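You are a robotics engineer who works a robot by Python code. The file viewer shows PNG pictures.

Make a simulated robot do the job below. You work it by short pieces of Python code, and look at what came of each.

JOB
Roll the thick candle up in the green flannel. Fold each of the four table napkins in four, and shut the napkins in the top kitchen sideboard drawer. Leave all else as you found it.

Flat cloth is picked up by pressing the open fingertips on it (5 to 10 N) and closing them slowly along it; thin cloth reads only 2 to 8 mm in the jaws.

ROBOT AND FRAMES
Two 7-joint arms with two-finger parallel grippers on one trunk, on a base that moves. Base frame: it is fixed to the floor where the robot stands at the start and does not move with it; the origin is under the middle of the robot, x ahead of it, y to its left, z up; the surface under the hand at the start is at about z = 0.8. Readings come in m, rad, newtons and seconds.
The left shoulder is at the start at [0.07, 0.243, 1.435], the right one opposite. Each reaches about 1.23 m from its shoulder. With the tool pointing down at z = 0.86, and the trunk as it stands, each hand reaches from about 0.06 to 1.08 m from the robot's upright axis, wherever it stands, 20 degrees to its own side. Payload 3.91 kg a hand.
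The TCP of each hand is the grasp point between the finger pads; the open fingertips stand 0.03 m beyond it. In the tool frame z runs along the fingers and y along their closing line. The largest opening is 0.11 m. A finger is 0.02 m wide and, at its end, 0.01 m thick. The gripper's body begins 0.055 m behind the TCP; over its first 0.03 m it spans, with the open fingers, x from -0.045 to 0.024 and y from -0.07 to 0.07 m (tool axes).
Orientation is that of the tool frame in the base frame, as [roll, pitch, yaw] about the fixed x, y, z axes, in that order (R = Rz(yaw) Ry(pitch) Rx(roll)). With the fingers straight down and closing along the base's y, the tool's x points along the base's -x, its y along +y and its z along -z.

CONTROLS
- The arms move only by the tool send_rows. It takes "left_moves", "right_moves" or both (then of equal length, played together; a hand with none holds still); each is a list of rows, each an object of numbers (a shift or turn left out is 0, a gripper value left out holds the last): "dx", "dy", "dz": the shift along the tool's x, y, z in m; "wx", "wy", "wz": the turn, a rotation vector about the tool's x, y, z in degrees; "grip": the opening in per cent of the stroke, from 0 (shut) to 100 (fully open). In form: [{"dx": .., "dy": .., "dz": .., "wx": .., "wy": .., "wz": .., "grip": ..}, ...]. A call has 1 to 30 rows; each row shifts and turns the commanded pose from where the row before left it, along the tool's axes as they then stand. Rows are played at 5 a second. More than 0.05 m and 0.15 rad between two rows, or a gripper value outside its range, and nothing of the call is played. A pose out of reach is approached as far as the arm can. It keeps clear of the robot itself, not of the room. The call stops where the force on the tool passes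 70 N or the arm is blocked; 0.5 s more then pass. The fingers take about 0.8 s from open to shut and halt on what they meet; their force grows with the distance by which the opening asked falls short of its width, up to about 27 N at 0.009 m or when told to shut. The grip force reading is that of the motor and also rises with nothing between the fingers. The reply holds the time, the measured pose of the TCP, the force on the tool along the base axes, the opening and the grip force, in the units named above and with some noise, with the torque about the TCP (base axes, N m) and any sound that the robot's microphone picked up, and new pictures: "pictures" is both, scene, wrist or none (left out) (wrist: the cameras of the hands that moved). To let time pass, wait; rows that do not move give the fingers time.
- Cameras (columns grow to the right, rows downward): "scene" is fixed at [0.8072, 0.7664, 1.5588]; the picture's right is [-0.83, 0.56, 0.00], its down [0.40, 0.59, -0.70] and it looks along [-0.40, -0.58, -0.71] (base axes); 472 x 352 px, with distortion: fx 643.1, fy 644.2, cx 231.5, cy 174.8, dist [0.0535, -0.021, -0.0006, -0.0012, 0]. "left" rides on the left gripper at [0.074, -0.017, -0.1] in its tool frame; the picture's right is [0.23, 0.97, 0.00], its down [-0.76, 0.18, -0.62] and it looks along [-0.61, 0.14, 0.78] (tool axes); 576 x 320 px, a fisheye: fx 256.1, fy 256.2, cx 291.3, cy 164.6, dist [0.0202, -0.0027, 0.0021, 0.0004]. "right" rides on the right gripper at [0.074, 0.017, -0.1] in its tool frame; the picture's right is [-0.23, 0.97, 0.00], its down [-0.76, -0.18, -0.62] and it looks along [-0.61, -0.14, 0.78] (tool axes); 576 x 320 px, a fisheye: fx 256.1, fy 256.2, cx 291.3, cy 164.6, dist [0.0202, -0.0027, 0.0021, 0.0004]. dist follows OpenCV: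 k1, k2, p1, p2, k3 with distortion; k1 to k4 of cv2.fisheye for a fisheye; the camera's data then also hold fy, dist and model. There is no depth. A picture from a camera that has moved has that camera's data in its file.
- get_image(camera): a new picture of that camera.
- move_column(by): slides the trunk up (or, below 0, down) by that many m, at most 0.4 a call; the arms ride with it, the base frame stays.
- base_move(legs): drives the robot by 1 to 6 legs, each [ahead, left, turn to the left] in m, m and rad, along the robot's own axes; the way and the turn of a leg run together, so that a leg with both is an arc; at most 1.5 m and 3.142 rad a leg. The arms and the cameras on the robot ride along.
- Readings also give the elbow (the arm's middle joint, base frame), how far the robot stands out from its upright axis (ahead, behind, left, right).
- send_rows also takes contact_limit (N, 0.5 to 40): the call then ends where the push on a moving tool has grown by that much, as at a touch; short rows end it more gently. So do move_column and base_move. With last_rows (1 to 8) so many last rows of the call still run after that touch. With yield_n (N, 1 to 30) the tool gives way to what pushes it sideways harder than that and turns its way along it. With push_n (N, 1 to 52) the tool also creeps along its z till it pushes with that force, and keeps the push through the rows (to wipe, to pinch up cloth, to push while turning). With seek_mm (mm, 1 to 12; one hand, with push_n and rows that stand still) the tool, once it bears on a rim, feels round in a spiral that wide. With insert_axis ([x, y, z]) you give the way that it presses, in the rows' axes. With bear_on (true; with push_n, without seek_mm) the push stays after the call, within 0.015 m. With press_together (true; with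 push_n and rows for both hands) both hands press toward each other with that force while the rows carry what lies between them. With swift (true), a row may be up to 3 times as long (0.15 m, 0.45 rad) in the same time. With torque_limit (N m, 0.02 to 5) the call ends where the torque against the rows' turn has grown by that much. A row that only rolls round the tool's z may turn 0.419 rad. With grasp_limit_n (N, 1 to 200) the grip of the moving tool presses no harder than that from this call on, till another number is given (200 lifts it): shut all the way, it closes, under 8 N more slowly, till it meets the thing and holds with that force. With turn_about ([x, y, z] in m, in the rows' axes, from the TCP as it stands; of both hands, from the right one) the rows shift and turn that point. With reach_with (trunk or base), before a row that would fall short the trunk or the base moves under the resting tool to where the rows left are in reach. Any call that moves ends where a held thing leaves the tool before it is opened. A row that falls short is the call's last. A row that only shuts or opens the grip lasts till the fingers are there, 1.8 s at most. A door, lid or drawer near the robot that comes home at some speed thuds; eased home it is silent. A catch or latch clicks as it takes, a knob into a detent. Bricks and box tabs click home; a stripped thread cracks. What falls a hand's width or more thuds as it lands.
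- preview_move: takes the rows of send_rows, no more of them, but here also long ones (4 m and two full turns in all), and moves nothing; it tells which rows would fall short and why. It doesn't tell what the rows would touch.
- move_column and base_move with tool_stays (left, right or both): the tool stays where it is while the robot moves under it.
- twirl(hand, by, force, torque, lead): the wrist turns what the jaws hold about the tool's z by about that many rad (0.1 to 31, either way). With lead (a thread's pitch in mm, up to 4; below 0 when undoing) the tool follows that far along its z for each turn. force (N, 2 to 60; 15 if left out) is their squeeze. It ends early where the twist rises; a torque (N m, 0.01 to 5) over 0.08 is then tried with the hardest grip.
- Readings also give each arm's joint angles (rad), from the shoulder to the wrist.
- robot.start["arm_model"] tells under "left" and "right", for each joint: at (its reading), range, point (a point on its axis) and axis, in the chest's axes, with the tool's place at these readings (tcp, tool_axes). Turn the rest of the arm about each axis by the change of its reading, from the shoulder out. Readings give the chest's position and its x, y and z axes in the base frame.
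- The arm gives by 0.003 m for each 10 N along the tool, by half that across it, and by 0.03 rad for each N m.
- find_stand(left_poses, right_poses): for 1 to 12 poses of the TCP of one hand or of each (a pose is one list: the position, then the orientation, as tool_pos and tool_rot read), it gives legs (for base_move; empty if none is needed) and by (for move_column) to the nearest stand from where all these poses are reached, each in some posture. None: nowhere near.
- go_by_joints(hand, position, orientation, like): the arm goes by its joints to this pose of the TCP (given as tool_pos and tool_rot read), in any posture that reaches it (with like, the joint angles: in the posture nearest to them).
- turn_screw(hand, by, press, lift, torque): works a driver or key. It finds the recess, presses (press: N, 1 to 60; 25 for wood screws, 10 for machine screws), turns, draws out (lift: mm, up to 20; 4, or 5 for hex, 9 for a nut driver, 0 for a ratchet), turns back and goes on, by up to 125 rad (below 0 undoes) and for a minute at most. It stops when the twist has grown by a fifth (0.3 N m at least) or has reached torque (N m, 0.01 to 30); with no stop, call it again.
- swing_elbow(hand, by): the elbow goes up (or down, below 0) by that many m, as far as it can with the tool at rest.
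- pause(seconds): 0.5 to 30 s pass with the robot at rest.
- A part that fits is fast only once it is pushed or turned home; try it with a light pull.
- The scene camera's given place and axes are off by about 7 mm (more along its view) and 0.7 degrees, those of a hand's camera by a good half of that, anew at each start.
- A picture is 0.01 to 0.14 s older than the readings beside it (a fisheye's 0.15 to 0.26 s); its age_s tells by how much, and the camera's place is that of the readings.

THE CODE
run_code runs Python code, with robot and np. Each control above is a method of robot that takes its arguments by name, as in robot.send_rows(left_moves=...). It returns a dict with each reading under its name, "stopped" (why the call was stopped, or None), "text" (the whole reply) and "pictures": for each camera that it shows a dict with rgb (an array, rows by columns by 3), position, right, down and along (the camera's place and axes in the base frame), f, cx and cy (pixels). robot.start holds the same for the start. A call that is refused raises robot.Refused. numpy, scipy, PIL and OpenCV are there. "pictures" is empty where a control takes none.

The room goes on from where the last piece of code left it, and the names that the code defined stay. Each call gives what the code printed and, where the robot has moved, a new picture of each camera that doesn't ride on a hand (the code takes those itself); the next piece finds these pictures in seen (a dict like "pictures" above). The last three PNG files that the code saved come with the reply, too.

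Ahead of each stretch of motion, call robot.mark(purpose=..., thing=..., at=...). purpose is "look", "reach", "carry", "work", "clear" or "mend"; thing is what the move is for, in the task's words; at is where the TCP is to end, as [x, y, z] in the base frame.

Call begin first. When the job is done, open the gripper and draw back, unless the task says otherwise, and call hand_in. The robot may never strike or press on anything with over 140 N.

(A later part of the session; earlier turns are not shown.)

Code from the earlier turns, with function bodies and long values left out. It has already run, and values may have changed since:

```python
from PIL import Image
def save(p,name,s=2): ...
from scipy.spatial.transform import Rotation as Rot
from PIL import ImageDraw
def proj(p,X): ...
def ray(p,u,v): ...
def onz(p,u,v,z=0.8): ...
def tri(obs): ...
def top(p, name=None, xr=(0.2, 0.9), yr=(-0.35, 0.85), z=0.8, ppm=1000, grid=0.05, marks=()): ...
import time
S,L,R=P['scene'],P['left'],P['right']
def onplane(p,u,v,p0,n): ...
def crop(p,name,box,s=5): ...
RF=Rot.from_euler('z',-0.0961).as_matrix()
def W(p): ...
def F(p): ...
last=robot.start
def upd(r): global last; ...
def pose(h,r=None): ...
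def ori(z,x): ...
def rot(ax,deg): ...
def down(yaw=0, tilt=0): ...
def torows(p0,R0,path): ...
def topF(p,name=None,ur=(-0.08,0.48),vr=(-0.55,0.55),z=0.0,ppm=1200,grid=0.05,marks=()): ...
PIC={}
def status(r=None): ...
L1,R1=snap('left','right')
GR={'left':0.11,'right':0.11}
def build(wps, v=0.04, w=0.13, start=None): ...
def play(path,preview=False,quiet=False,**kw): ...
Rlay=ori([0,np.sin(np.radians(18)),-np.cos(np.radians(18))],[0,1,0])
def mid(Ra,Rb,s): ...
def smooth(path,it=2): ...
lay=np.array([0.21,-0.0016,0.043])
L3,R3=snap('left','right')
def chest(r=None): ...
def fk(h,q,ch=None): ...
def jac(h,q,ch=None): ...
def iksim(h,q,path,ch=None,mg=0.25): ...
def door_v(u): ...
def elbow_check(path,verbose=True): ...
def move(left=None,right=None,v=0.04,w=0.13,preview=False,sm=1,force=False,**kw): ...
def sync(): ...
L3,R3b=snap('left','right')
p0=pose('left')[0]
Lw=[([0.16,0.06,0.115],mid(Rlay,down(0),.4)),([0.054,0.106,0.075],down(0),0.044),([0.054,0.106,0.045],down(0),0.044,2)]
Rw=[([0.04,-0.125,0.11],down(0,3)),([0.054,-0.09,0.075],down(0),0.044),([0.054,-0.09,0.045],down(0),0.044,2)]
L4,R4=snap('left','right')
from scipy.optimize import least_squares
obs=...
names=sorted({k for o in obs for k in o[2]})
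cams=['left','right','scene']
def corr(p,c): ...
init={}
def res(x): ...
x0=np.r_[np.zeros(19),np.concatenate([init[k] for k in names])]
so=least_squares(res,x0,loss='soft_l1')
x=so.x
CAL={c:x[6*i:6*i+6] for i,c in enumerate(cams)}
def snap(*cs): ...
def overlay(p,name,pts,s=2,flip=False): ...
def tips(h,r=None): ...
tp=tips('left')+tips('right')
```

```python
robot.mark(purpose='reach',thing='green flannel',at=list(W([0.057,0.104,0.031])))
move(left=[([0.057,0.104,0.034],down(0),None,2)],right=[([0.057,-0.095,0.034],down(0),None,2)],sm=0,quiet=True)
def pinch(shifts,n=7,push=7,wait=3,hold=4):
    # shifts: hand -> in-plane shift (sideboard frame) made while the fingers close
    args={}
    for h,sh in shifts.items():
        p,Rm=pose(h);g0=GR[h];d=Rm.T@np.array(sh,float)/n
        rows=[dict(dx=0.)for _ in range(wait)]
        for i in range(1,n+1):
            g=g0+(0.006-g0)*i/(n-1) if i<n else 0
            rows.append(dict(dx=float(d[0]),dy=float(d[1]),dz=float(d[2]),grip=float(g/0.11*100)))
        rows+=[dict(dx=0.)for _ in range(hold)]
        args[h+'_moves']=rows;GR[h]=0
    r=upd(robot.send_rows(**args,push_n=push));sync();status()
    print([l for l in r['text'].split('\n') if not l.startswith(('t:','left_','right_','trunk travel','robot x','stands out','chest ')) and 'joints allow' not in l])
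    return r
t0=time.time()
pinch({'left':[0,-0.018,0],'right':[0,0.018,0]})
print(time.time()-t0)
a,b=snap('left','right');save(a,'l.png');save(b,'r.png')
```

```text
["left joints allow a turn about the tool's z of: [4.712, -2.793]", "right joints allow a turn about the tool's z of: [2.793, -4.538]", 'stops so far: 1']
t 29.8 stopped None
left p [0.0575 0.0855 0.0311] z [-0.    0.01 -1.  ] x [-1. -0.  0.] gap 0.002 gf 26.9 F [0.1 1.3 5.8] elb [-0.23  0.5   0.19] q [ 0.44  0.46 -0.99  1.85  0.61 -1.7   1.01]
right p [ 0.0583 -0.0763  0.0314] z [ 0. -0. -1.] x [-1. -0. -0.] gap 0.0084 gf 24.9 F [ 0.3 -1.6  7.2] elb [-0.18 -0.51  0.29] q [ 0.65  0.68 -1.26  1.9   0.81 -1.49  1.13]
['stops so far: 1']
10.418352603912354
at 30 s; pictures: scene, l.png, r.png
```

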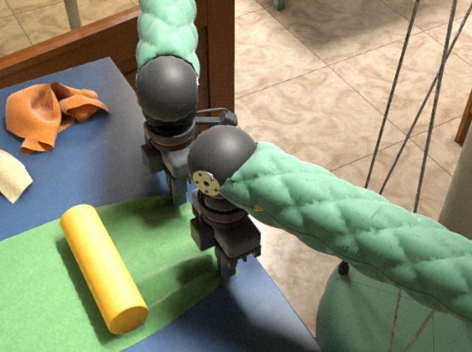

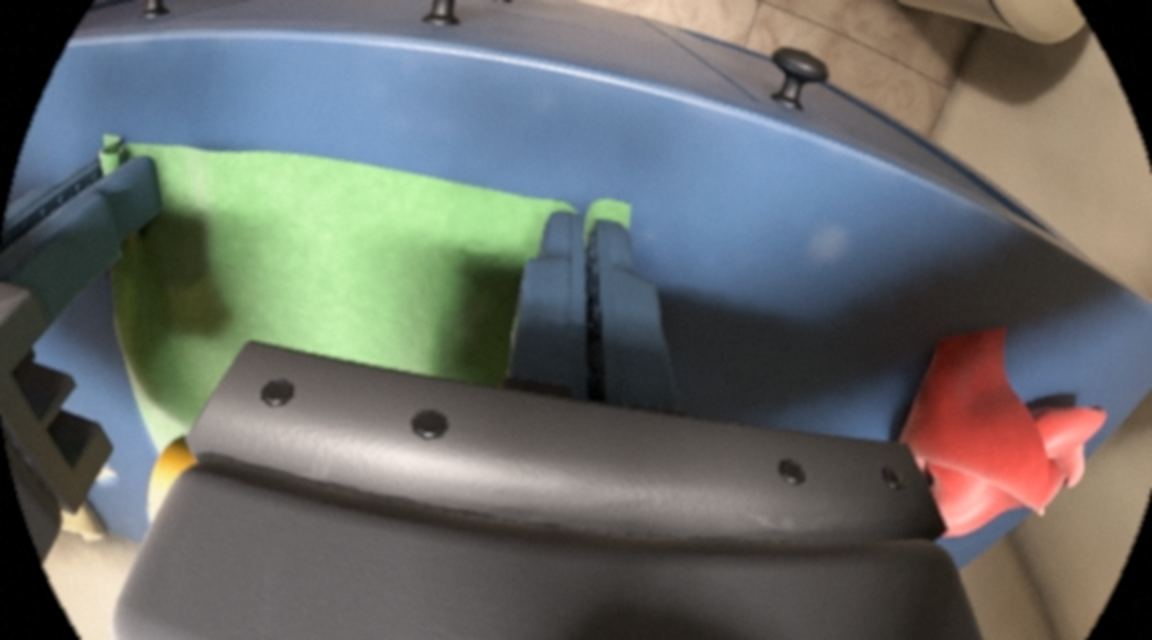

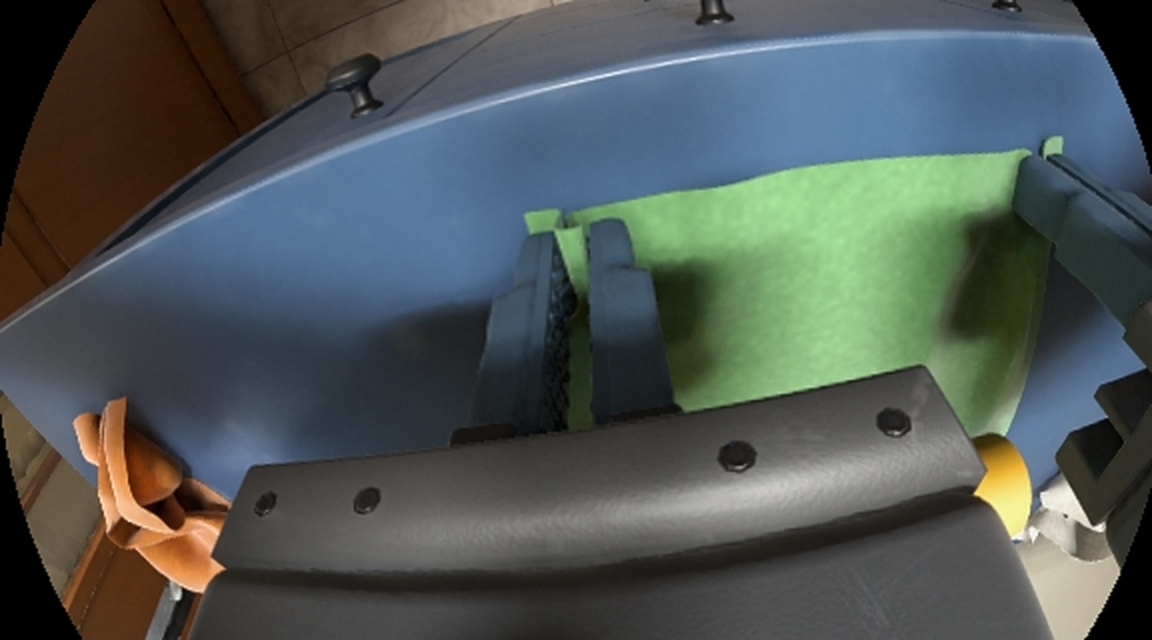

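```python
S3,=snap('scene')
print(F(onz(S3,257/2,641/2,0.83)))
def tipwp(tip,Rm,g=None,n=1): return (np.array(tip,float)-0.03*Rm[:,2],Rm,g,n)
arc=[(0.075,0.035,0),(0.11,0.085,0),(0.17,0.113,-3),(0.225,0.10,-8),(0.257,0.055,-13),(0.253,0.016,-15)]
Lw=[tipwp([u,0.0845,z],down(0,t),None,2) for u,z,t in arc]
Rw=[tipwp([u,-0.0755,z],down(0,t),None,2) for u,z,t in arc]
robot.mark(purpose='work',thing='green flannel',at=list(W(Lw[-1][0])))
move(left=Lw,right=Rw,preview=True)
move(left=Lw,right=Rw)
a,b=snap('left','right');save(a,'l.png');save(b,'r.png');save(snap('scene')[0],'s.png')
```

```text
[0.2163 0.109  0.03  ]
   left elbow clearance 0.36 at [-0.17  0.49  0.24] end [-0.07  0.41  0.28] minz 0.20 q_end [ 0.8   0.29 -1.05  1.23  0.99 -1.7   0.76] least margin j6 0.25
   right elbow clearance 0.23 at [-0.15 -0.51  0.31] end [-0.06 -0.4   0.32] minz 0.29 q_end [ 0.87  0.42 -1.19  1.27  1.13 -1.63  0.76] least margin j6 0.35
12 rows: every row is in reach
  off left [-0.0003  0.001  -0.0029] 0.003
  off right [-0.0005 -0.0007 -0.0032] 0.007
   ["left joints allow a turn about the tool's z of: [3.84, -2.793]", "right joints allow a turn about the tool's z of: [2.967, -3.84]", 'stops so far: 1']
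t 32.7 stopped None
left p [0.2605 0.0855 0.0421] z [-0.26 -0.   -0.97] x [-0.97 -0.    0.26] gap 0.002 gf 27.6 F [ 0.1 -0.4  0.6] elb [-0.1   0.39  0.25] q [ 0.71  0.26 -0.9   1.27  0.85 -1.78  0.73]
right p [ 0.2603 -0.0762  0.0418] z [-0.26  0.   -0.97] x [-0.97  0.01  0.26] gap 0.0081 gf 24.5 F [0.5 0.2 0.4] elb [-0.07 -0.4   0.32] q [ 0.86  0.45 -1.18  1.32  1.12 -1.62  0.79]
at 33 s; pictures: scene, l.png, r.png, s.png
```

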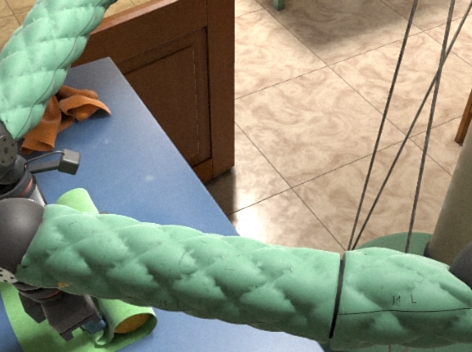

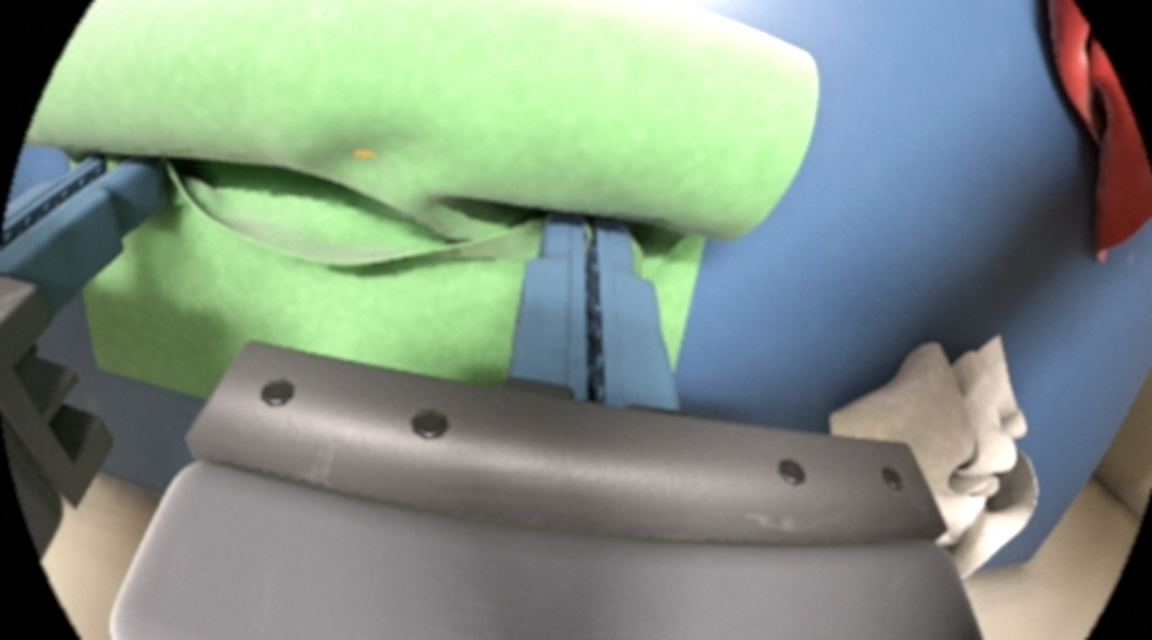

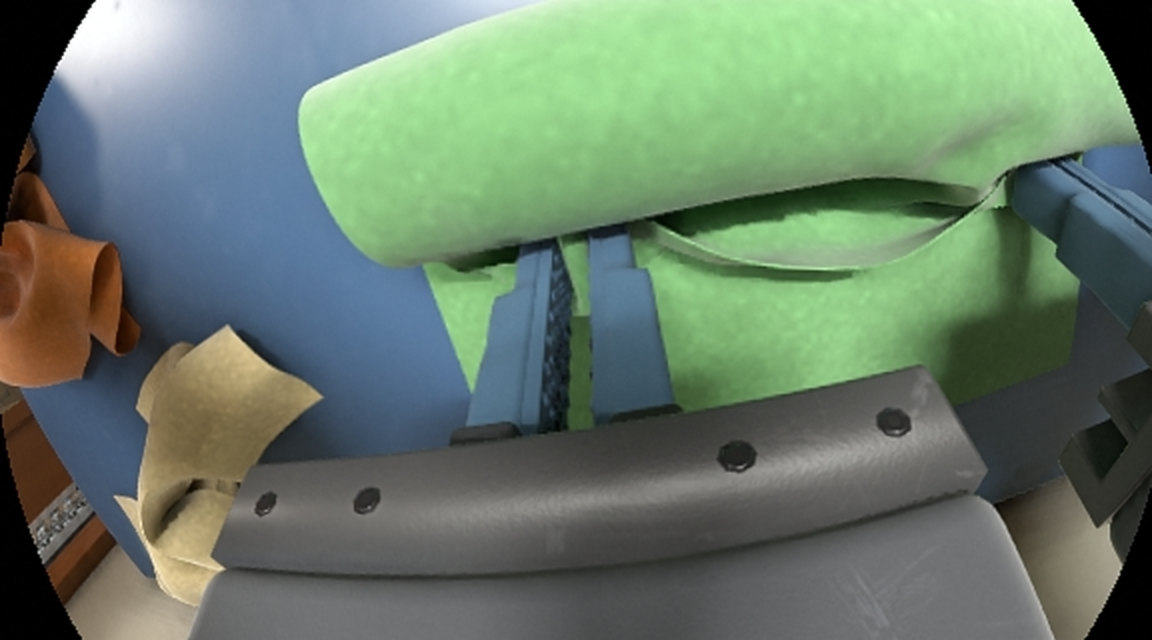

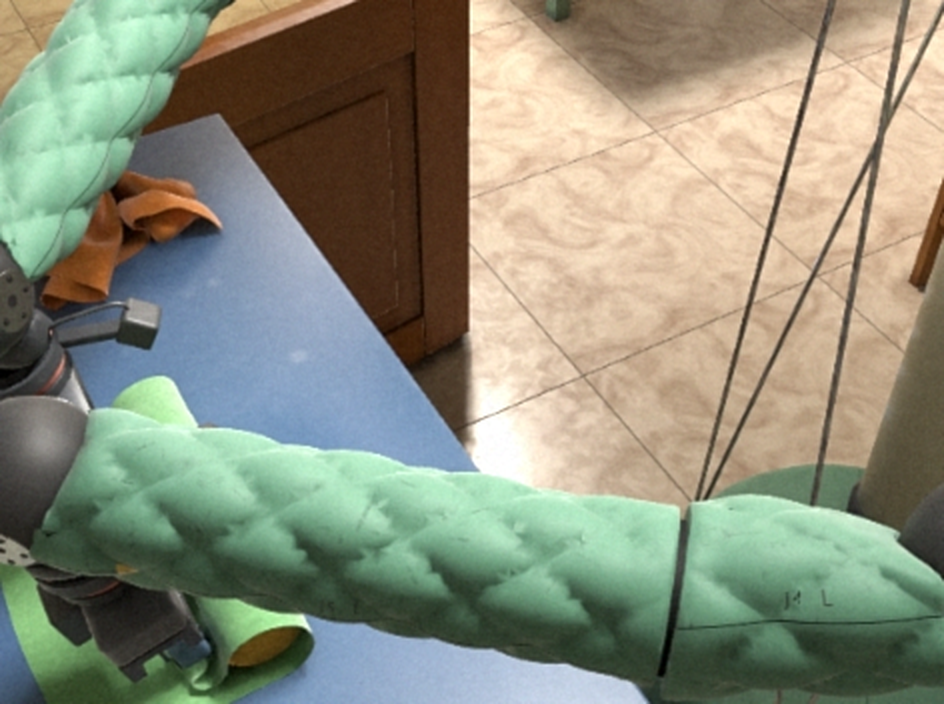

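```python
pl,Rl=pose('left');pr,Rr=pose('right')
robot.mark(purpose='clear',thing='green flannel',at=list(W(pr+[0.02,-0.02,0.07])))
move(left=[(pl+[0,0.012,-0.004],Rl,0.035,3),(None,None,None,2),(pl+[0.015,0.018,0.03],Rl,0.035,2),(pl+[0.005,0.05,0.09],down(0,0),0.035)],
     right=[(pr+[0,-0.012,-0.004],Rr,0.04,3),(None,None,None,2),(pr+[0.015,-0.018,0.03],Rr,0.04,2),(pr+[0.005,0.0,0.08],down(15,0),0.06)],sm=0)
a,b=snap('left','right');save(a,'l.png');save(b,'r.png');save(snap('scene')[0],'s.png')
def rollpose(c,ang,back=0.023,h='right',lean=0):
    Rm=rot([0,1,0],ang)@rot([1,0,0],lean if h=='right' else -lean)@down(90 if h=='right' else -90)
    return np.array(c,float)-back*Rm[:,2],Rm
for c in ([0.21,0.005,0.031],[0.17,0.005,0.031]):
  for lean in (0,20):
    move(right=[rollpose(c,a_,lean=lean) for a_ in (-40,0,40,0,-40,0,40)],preview=True)
```

```text
["left joints allow a turn about the tool's z of: [4.014, -2.793]", "right joints allow a turn about the tool's z of: [3.142, -3.665]", 'stops so far: 1']
t 36.0 stopped None
left p [0.2657 0.1359 0.1323] z [-0. -0. -1.] x [-1. -0.  0.] gap 0.035 gf 0.1 F [-0.4  0.1  0.2] elb [-0.11  0.47  0.27] q [ 0.71  0.4  -0.87  1.56  0.78 -1.74  0.79]
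right p [ 0.265  -0.0764  0.1217] z [-0.01 -0.   -1.  ] x [-0.96 -0.26  0.01] gap 0.0596 gf 0.1 F [ 0.3  0.1 -0.1] elb [-0.07 -0.45  0.35] q [ 0.91  0.55 -1.21  1.56  1.01 -1.55  0.65]
   right elbow clearance 0.27 at [-0.06 -0.45  0.36] end [ 0.01 -0.32  0.39] minz 0.35 q_end [ 1.09  0.27 -1.61  1.04  1.74 -1.69 -0.8 ] least margin j6 0.31
48 rows: every row is in reach
   right elbow clearance 0.22 at [-0.08 -0.5   0.38] end [ 0.01 -0.37  0.41] minz 0.35 q_end [ 1.14  0.38 -1.73  1.11  2.07 -1.4  -0.86] least margin j6 0.50
49 rows: every row is in reach
   right elbow clearance 0.26 at [-0.06 -0.46  0.36] end [ 0.   -0.35  0.38] minz 0.35 q_end [ 1.07  0.33 -1.62  1.18  1.74 -1.66 -0.72] least margin j6 0.35
48 rows: every row is in reach
   right elbow clearance 0.21 at [-0.09 -0.51  0.37] end [-0.   -0.4   0.41] minz 0.34 q_end [ 1.13  0.43 -1.74  1.24  2.05 -1.34 -0.8 ] least margin j6 0.50
49 rows: every row is in reach
at 36 s; pictures: scene, l.png, r.png, s.png
```

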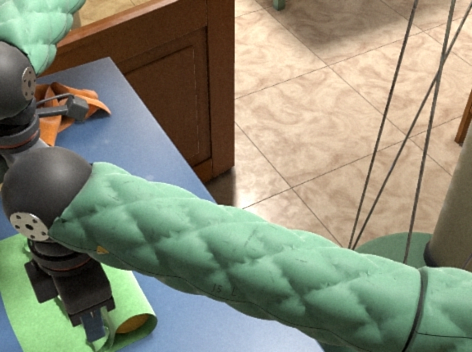

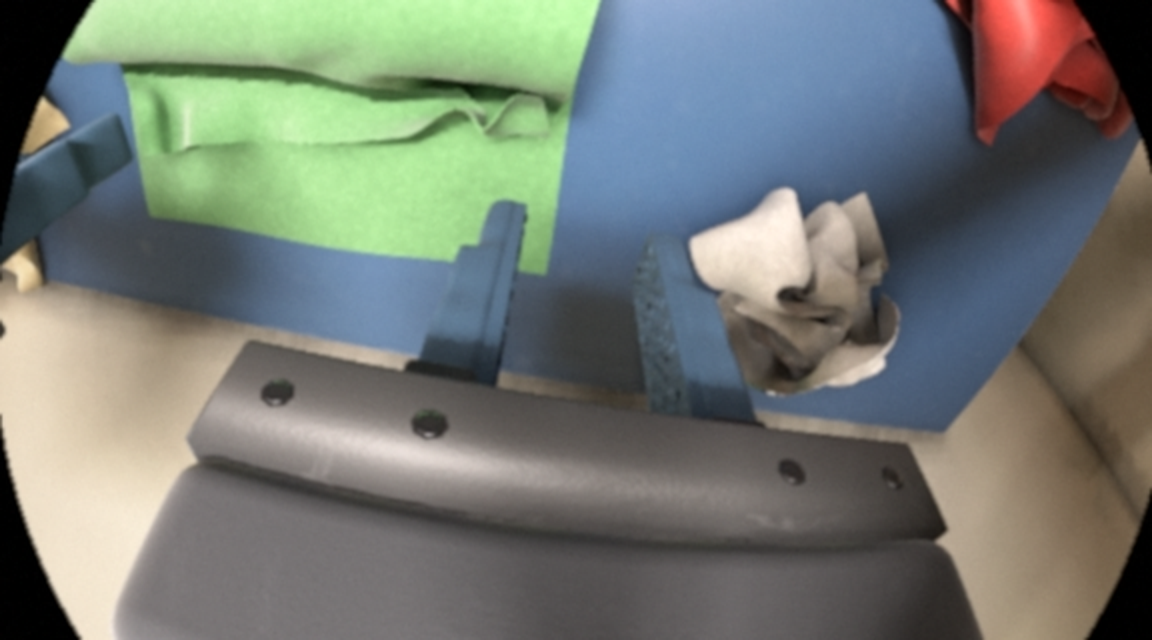

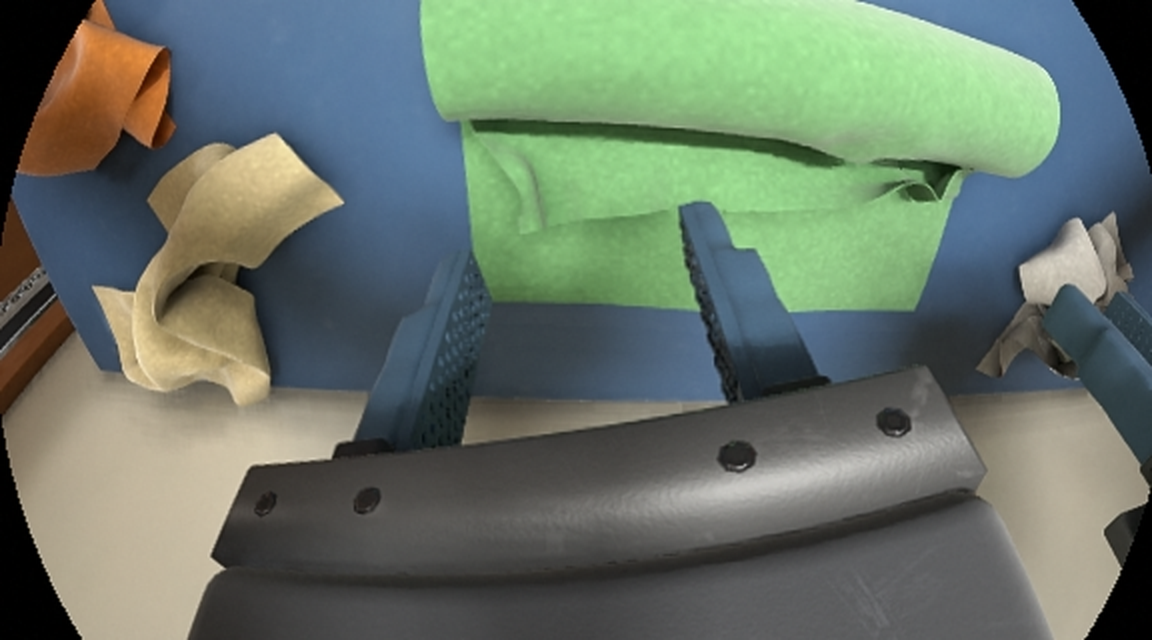

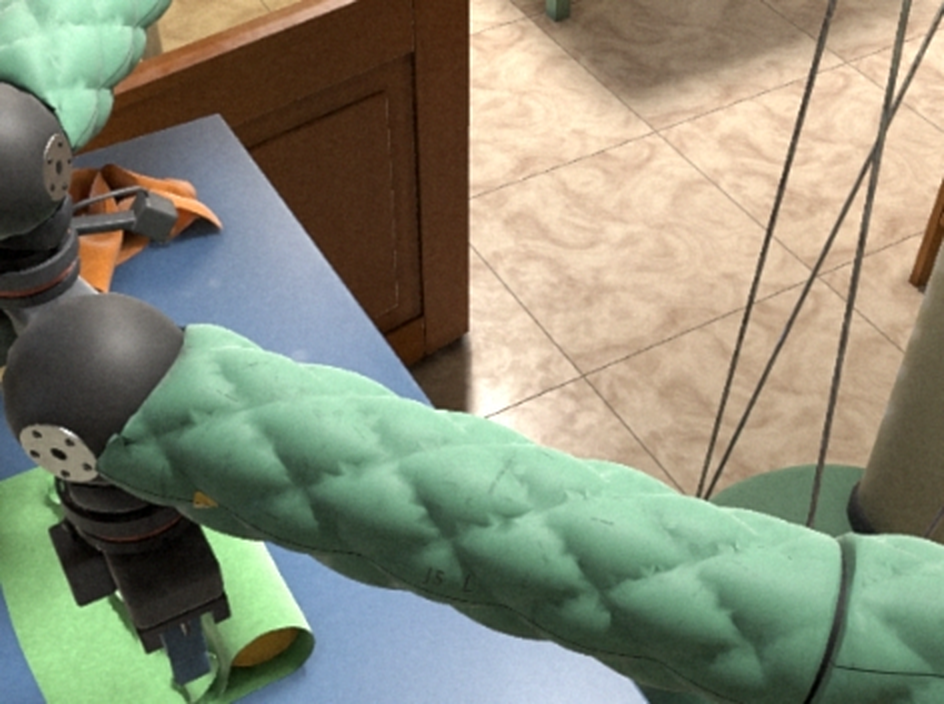

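```python
cc=np.array([0.212,0.005,0.031])
robot.mark(purpose='reach',thing='candle in the green flannel',at=list(W(rollpose(cc,-40)[0])))
Lw=[([0.17,0.25,0.16],down(-20)),([0.07,0.32,0.17],down(-45))]
pp,Rp=rollpose(cc,-38,back=0.075)
Rw=[([0.22,-0.04,0.115],mid(down(15),Rp,.5),0.09),(pp,Rp,0.09)]
move(left=Lw,right=Rw)
a,b,s=snap('left','right','scene');save(a,'l.png');save(b,'r.png')
circ=[[cc[0]+0.028*np.cos(t),0.108,0.03+0.028*np.sin(t)] for t in np.arange(0,6.28,0.4)]
overlay(s,'s.png',circ);overlay(a,'l.png',circ)
```

```text
["left joints allow a turn about the tool's z of: [3.316, -3.142]", "right joints allow a turn about the tool's z of: [4.189, -3.84]", 'stops so far: 1']
t 39.6 stopped None
left p [0.0701 0.3202 0.1702] z [-0.01  0.   -1.  ] x [-0.71  0.71  0.  ] gap 0.035 gf 0.1 F [-0.3  0.3  0.2] elb [-0.27  0.7   0.35] q [ 0.53  0.92 -0.87  2.09  0.98 -1.65  0.14]
right p [0.1658 0.0053 0.0913] z [ 0.62  0.   -0.79] x [-0.   -1.   -0.01] gap 0.0895 gf 0.0 F [-0.6  0.4 -0.7] elb [-0.07 -0.47  0.38] q [ 1.    0.58 -1.68  1.9   0.28 -1.29  0.03]
at 40 s; pictures: scene, r.png, s.png, l.png
```

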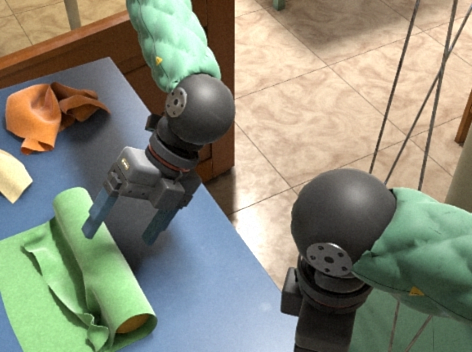

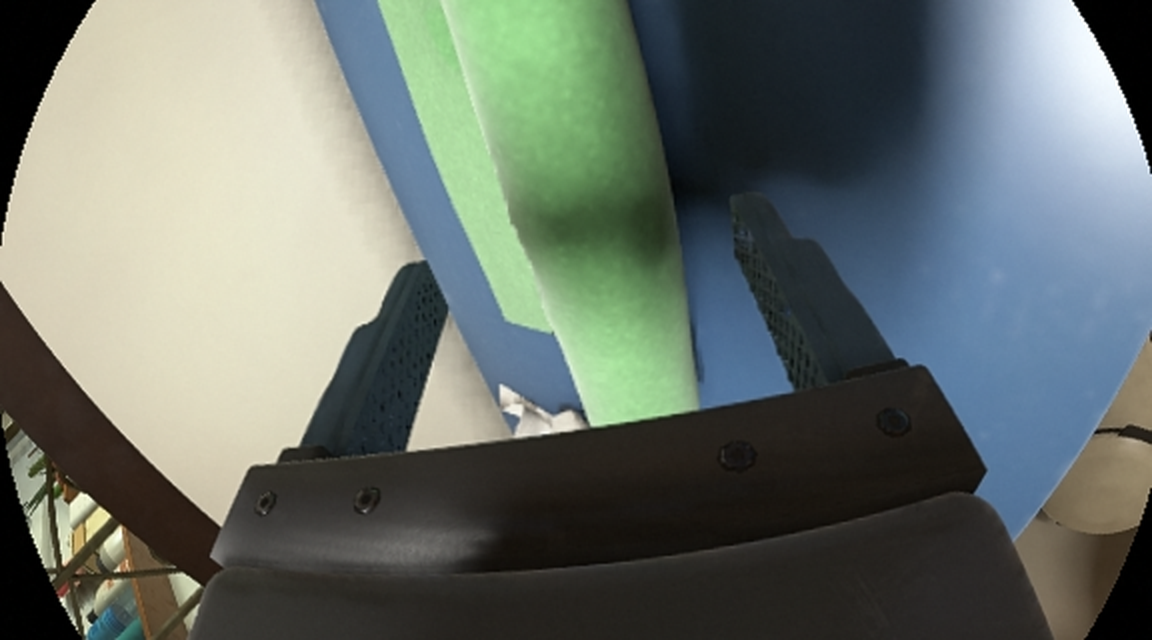

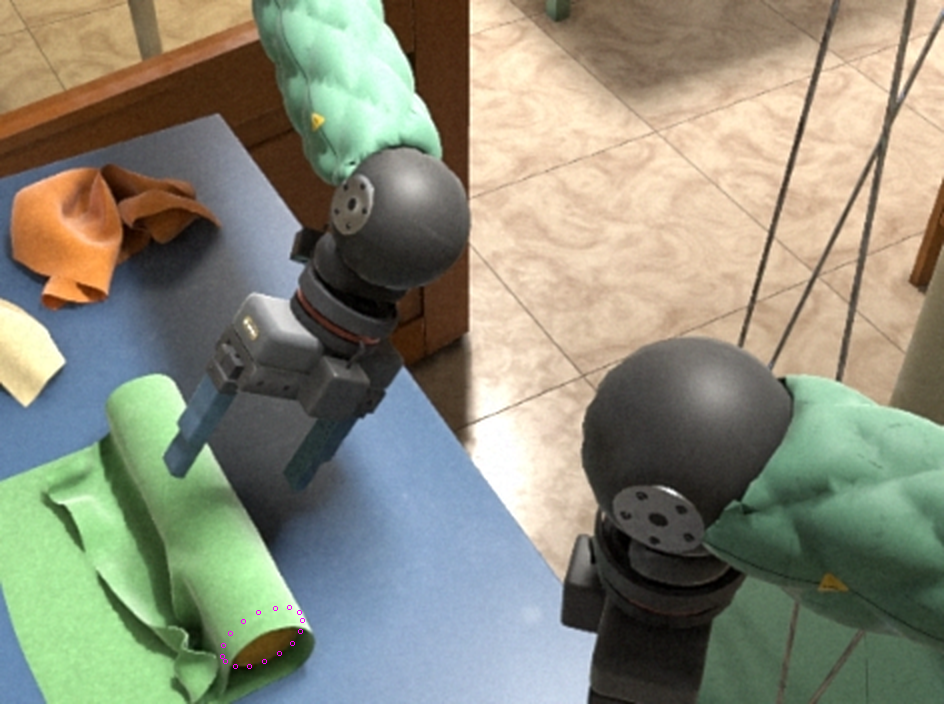

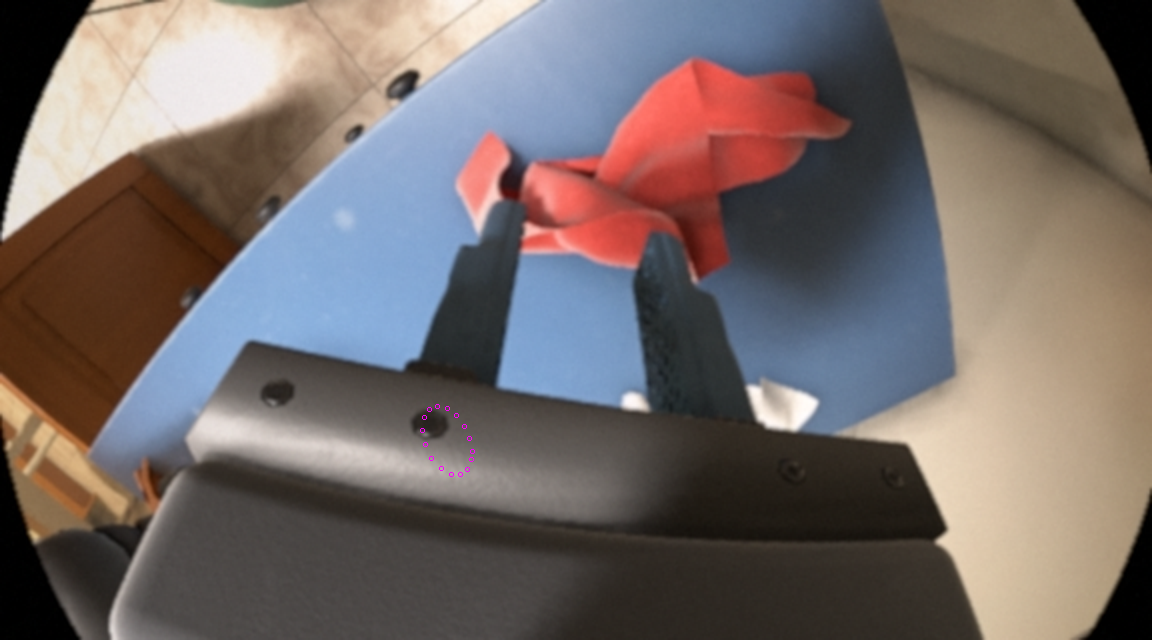

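```python
cc=np.array([0.213,0.005,0.0315])
def rp(c,ang,g,back=0.023,n=1,asym=None):
    p,Rm=rollpose(c,ang,back)
    if asym is None: asym=max(g-0.066,0)/2*np.clip(abs(ang)/36,0,1) if g else 0
    y=Rm[:,1]*np.sign(Rm[2,1]) if abs(ang)>1 else np.zeros(3)
    return (p+asym*y,Rm,g,n)
robot.mark(purpose='work',thing='candle in the green flannel',at=list(W(rollpose(cc,36)[0])))
move(right=[rp(cc,-36,0.085,back=0.045,n=2),rp(cc,-36,0.080,n=2),rp(cc,-36,0.06,n=2),(None,None,0.0,1)],sm=0,grasp_limit_n=14)
angs=np.linspace(-36,36,11)[1:]
move(right=[rp(cc+[-0.015*(a+36)/72,0,0.001*np.cos(np.radians(a*2.5))],a,0.0) for a in angs],sm=0,w=0.14)
cc=cc+[-0.015,0,0]
b,s=snap('right','scene');save(b,'r.png');save(s,'s.png')
```

```text
["right joints allow a turn about the tool's z of: [4.189, -3.665]", 'stops so far: 1']
t 41.8 stopped None
left p [0.0703 0.3201 0.1701] z [-0.01  0.   -1.  ] x [-0.71  0.71  0.  ] gap 0.035 gf 0.0 F [-0.5  0.2  0.2] elb [-0.26  0.7   0.34] q [ 0.53  0.92 -0.87  2.09  0.98 -1.66  0.14]
right p [0.2    0.0053 0.0493] z [ 0.58 -0.   -0.81] x [-0. -1.  0.] gap 0.0568 gf 13.4 F [-1.2  0.9 -0.1] elb [-0.06 -0.45  0.37] q [ 0.99  0.55 -1.69  1.77  0.33 -1.21 -0.02]
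   ["right joints allow a turn about the tool's z of: [3.665, -2.269]", 'stops so far: 1']
t 44.8 stopped None
left p [0.0702 0.3203 0.1702] z [-0.01  0.   -1.  ] x [-0.71  0.71  0.  ] gap 0.035 gf 0.1 F [-0.   0.4  0.3] elb [-0.26  0.7   0.34] q [ 0.53  0.92 -0.87  2.09  0.98 -1.66  0.14]
right p [0.2117 0.0046 0.0511] z [-0.58 -0.   -0.81] x [-0. -1.  0.] gap 0.0561 gf 13.8 F [-0.4 -0.   3.9] elb [-0.01 -0.35  0.38] q [ 1.05  0.34 -1.54  1.19  1.63 -1.66 -0.72]
at 45 s; pictures: scene, r.png, s.png
```

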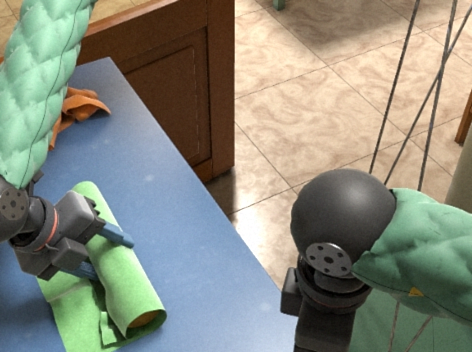

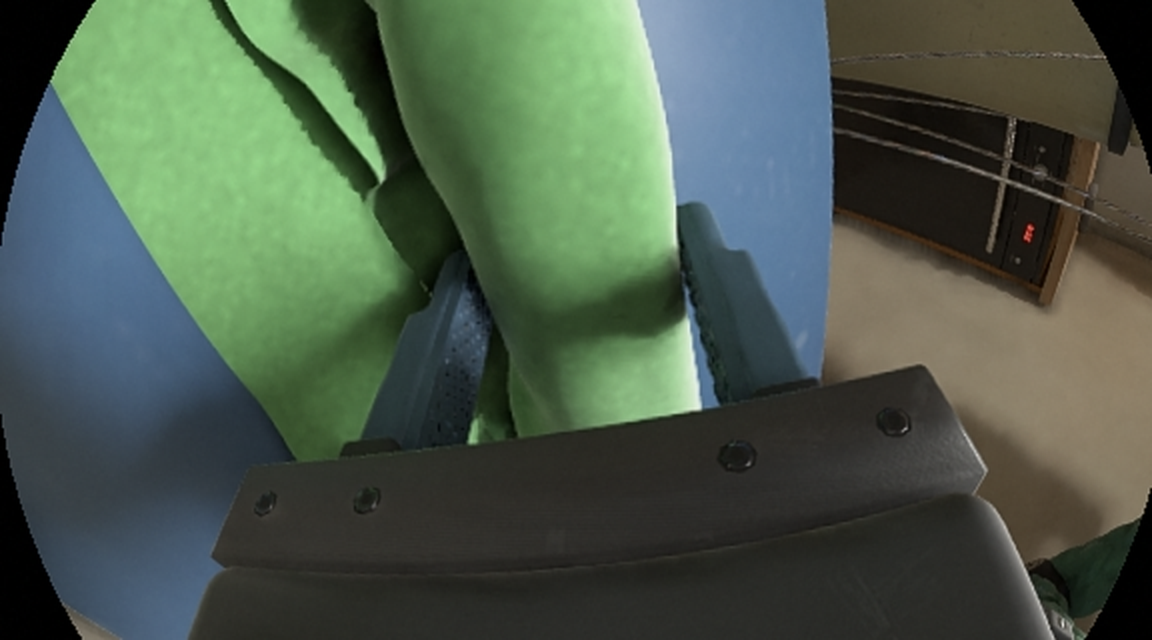

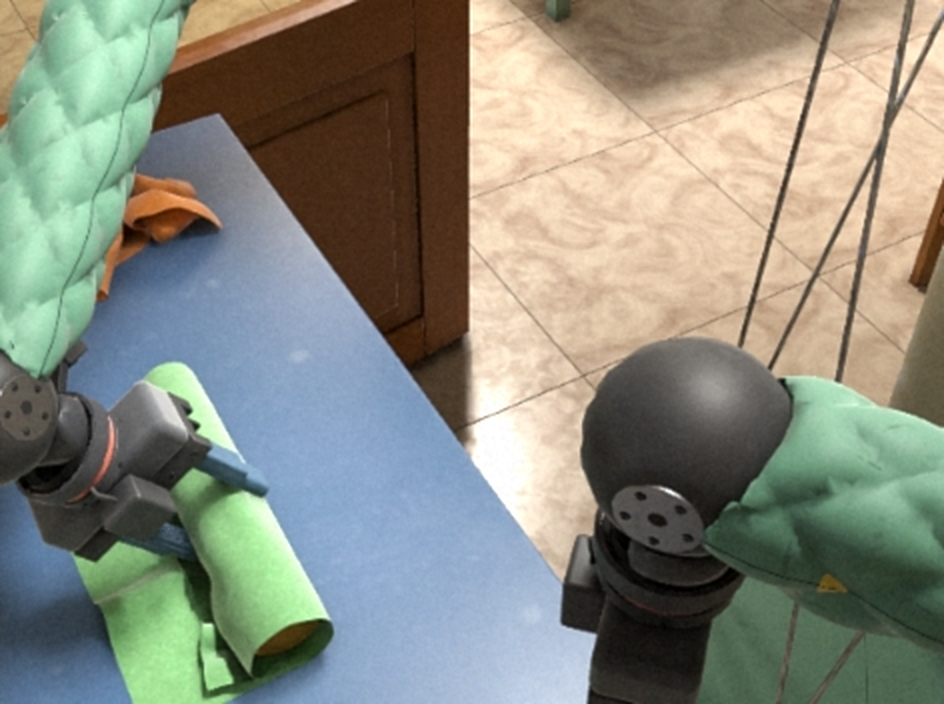

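```python
def stroke(a_from,a0=-37,a1=31,du=0.0,zc=0.0325):
    global cc
    cc[2]=zc
    wp=[rp(cc+[0,0,0.001],a_from,0.072,n=1),(None,None,None,1)]
    for a in np.linspace(a_from,a0,10)[1:]:
        g=0.074+0.022*np.sin(np.pi*(a_from-a)/(a_from-a0))
        wp.append(rp(cc,a,g,back=0.023+0.012*np.sin(np.pi*(a_from-a)/(a_from-a0))))
    wp+=[rp(cc,a0,0.062,n=1),(None,None,0.0,1)]
    move(right=wp,sm=0,w=0.148,quiet=True)
    print('gap',last['right_finger_gap'],'F',RF.T@np.array(last['right_wrist_force']))
    angs=np.linspace(a0,a1,10)[1:]
    move(right=[rp(cc+[du*(a-a0)/(a1-a0),0,0.001],a,0.0) for a in angs],sm=0,w=0.148,quiet=True)
    print('gap',last['right_finger_gap'],'F',RF.T@np.array(last['right_wrist_force']))
    cc=cc+[du,0,0]
stroke(36,du=0.008)
b,s=snap('right','scene');save(b,'r.png');save(s,'s.png')
```

```text
["right joints allow a turn about the tool's z of: [4.189, -3.665]", 'stops so far: 1']
gap 0.057 F [-1.2232  0.1835 -0.4   ]
   ["right joints allow a turn about the tool's z of: [3.665, -2.269]", 'stops so far: 1']
gap 0.0561 F [ 0.6872  0.1667 -4.1   ]
at 50 s; pictures: scene, r.png, s.png
```

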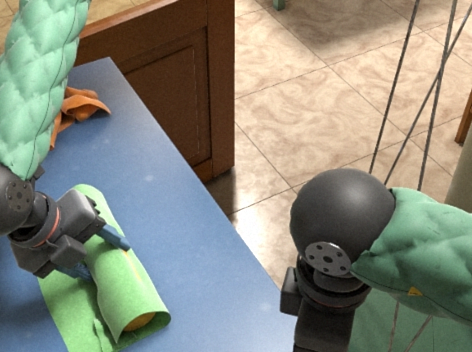

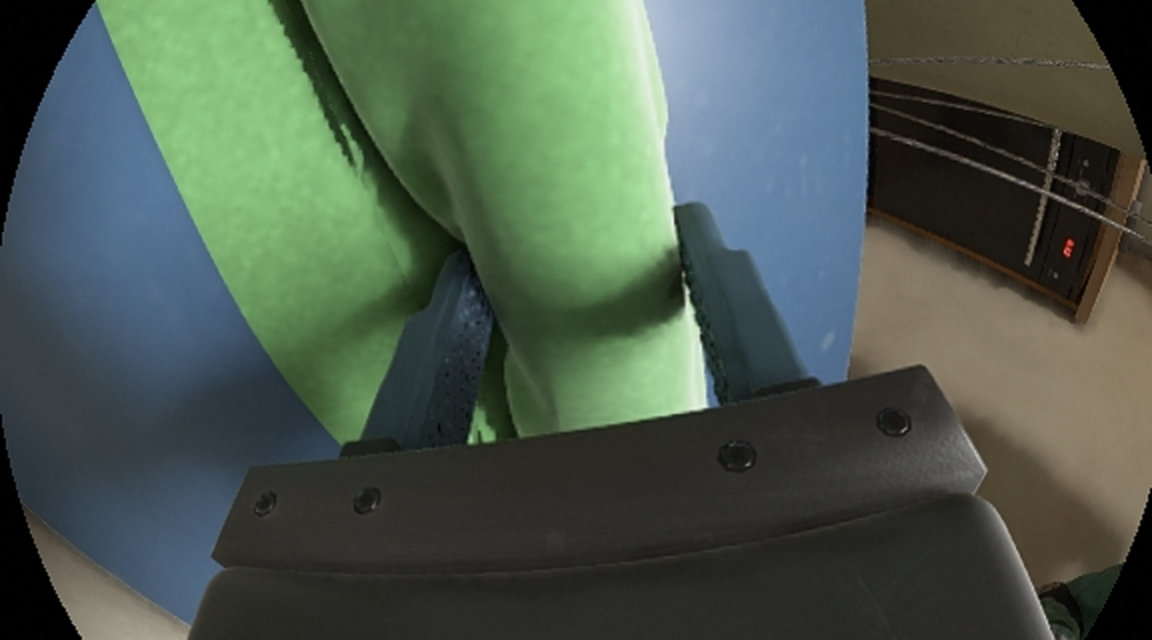

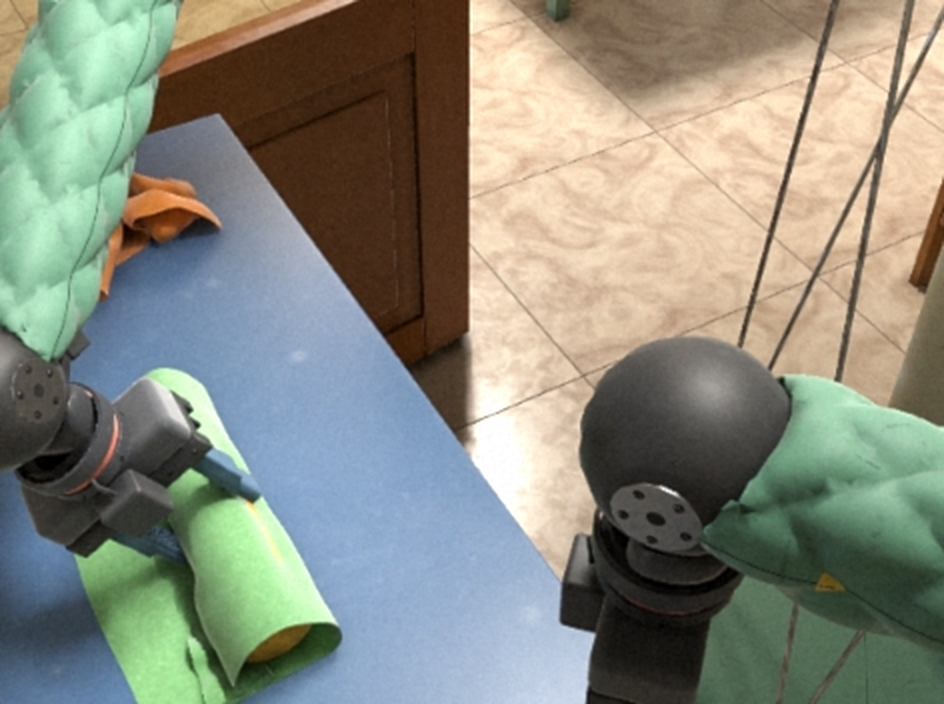

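```python
status()
circ=[[cc[0]+0.028*np.cos(t),0.108,0.0335+0.028*np.sin(t)] for t in np.arange(0,6.28,0.4)]
overlay(s,'s.png',circ,s=6);Image.open('s.png').crop((150,1050,1200,2112)).save('s.png')
topF(b,'tr.png',ur=(0.1,0.44),vr=(-0.2,0.2),ppm=2000)
topF(s,'ts.png',ur=(0.1,0.44),vr=(-0.2,0.2),ppm=2000)
```

```text
t 50.5 stopped None
left p [0.0703 0.3196 0.1705] z [-0.01  0.   -1.  ] x [-0.71  0.71  0.  ] gap 0.035 gf 0.0 F [-0.   0.1  0. ] elb [-0.26  0.7   0.35] q [ 0.53  0.92 -0.87  2.09  0.98 -1.66  0.14]
right p [0.2179 0.0046 0.0527] z [-0.51  0.   -0.86] x [-0. -1. -0.] gap 0.0561 gf 12.2 F [ 0.7  0.2 -4.1] elb [-0.   -0.36  0.39] q [ 1.07  0.36 -1.55  1.23  1.59 -1.6  -0.7 ]
at 50 s; pictures: s.png, tr.png, ts.png
```

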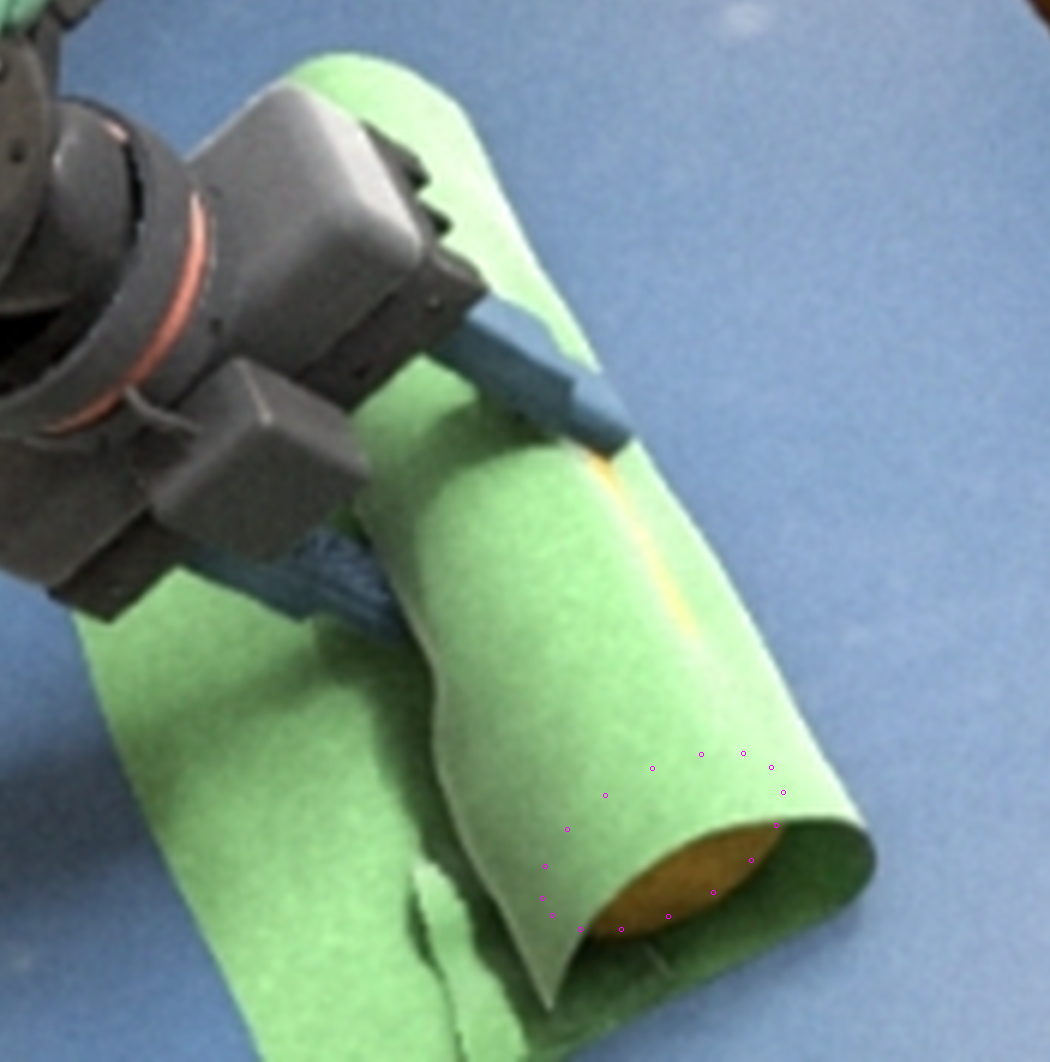

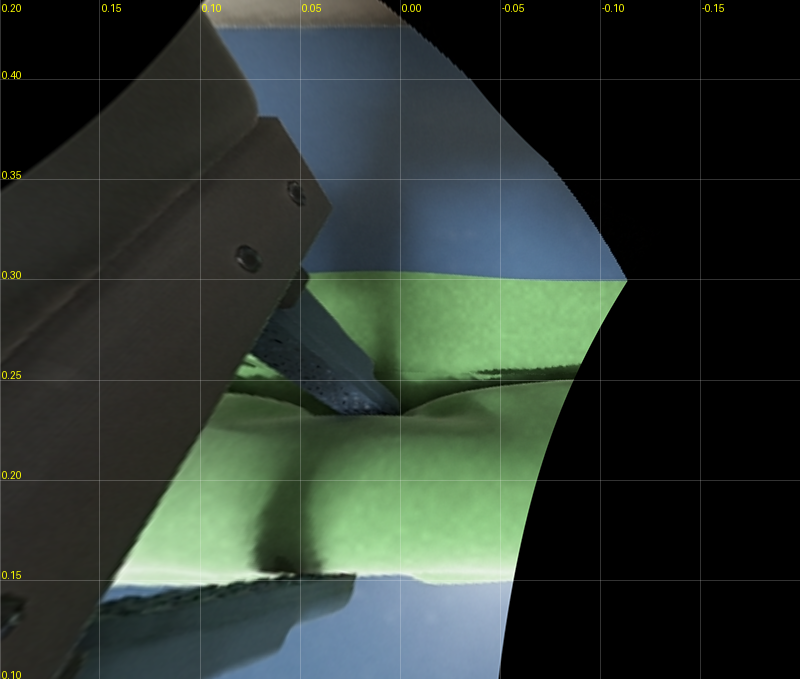

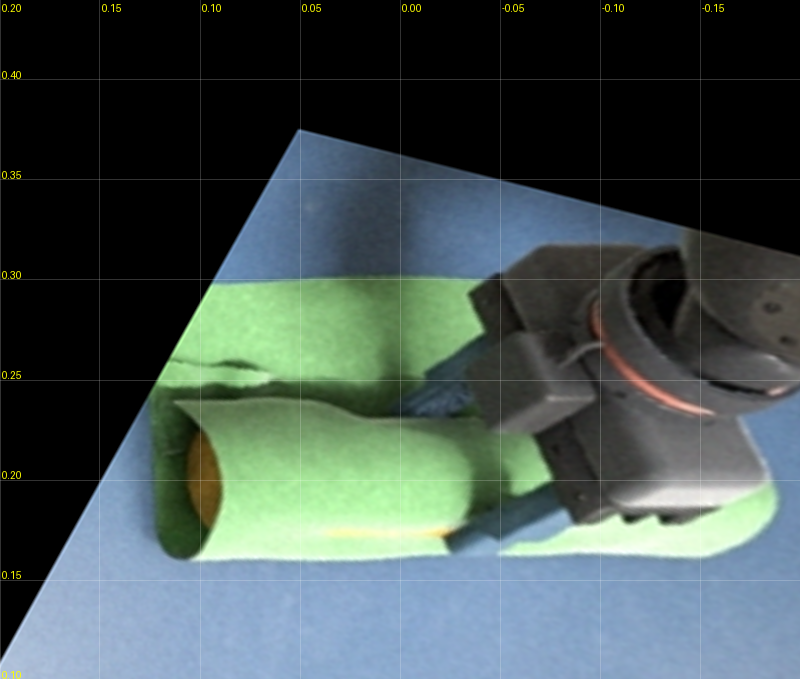

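```python
def stroke(a_from,a0=-36,a1=31,du=0.0,zc=0.0315):
    global cc
    cc[2]=zc
    wp=[rp(cc,a_from,0.0,n=1),rp(cc,a_from,0.072,n=1),(None,None,None,1)]
    for a in np.linspace(a_from,a0,10)[1:]:
        s_=np.sin(np.pi*(a_from-a)/(a_from-a0))
        wp.append(rp(cc,a,0.078+0.024*s_,back=0.023+0.012*s_))
    wp+=[rp(cc,a0,0.062,n=1),(None,None,0.0,1)]
    move(right=wp,sm=0,w=0.148,quiet=True)
    print('gap',last['right_finger_gap'],'F',RF.T@np.array(last['right_wrist_force']))
    save(snap('scene')[0],'s0.png')
    angs=np.linspace(a0,a1,10)[1:]
    move(right=[rp(cc+[du*(a-a0)/(a1-a0),0,0.0],a,0.0) for a in angs],sm=0,w=0.148,quiet=True)
    print('gap',last['right_finger_gap'],'F',RF.T@np.array(last['right_wrist_force']))
    cc=cc+[du,0,0]
stroke(31,du=0.012)
b,s=snap('right','scene');save(s,'s.png');topF(s,'ts.png',ur=(0.1,0.44),vr=(-0.2,0.2),ppm=2000)
```

```text
["right joints allow a turn about the tool's z of: [4.189, -3.665]", 'stops so far: 1']
gap 0.0568 F [-0.8863 -0.1859 -0.1   ]
   ["right joints allow a turn about the tool's z of: [3.665, -2.269]", 'stops so far: 1']
gap 0.0561 F [1.0182 0.9019 0.3   ]
at 57 s; pictures: scene, s0.png, s.png, ts.png
```

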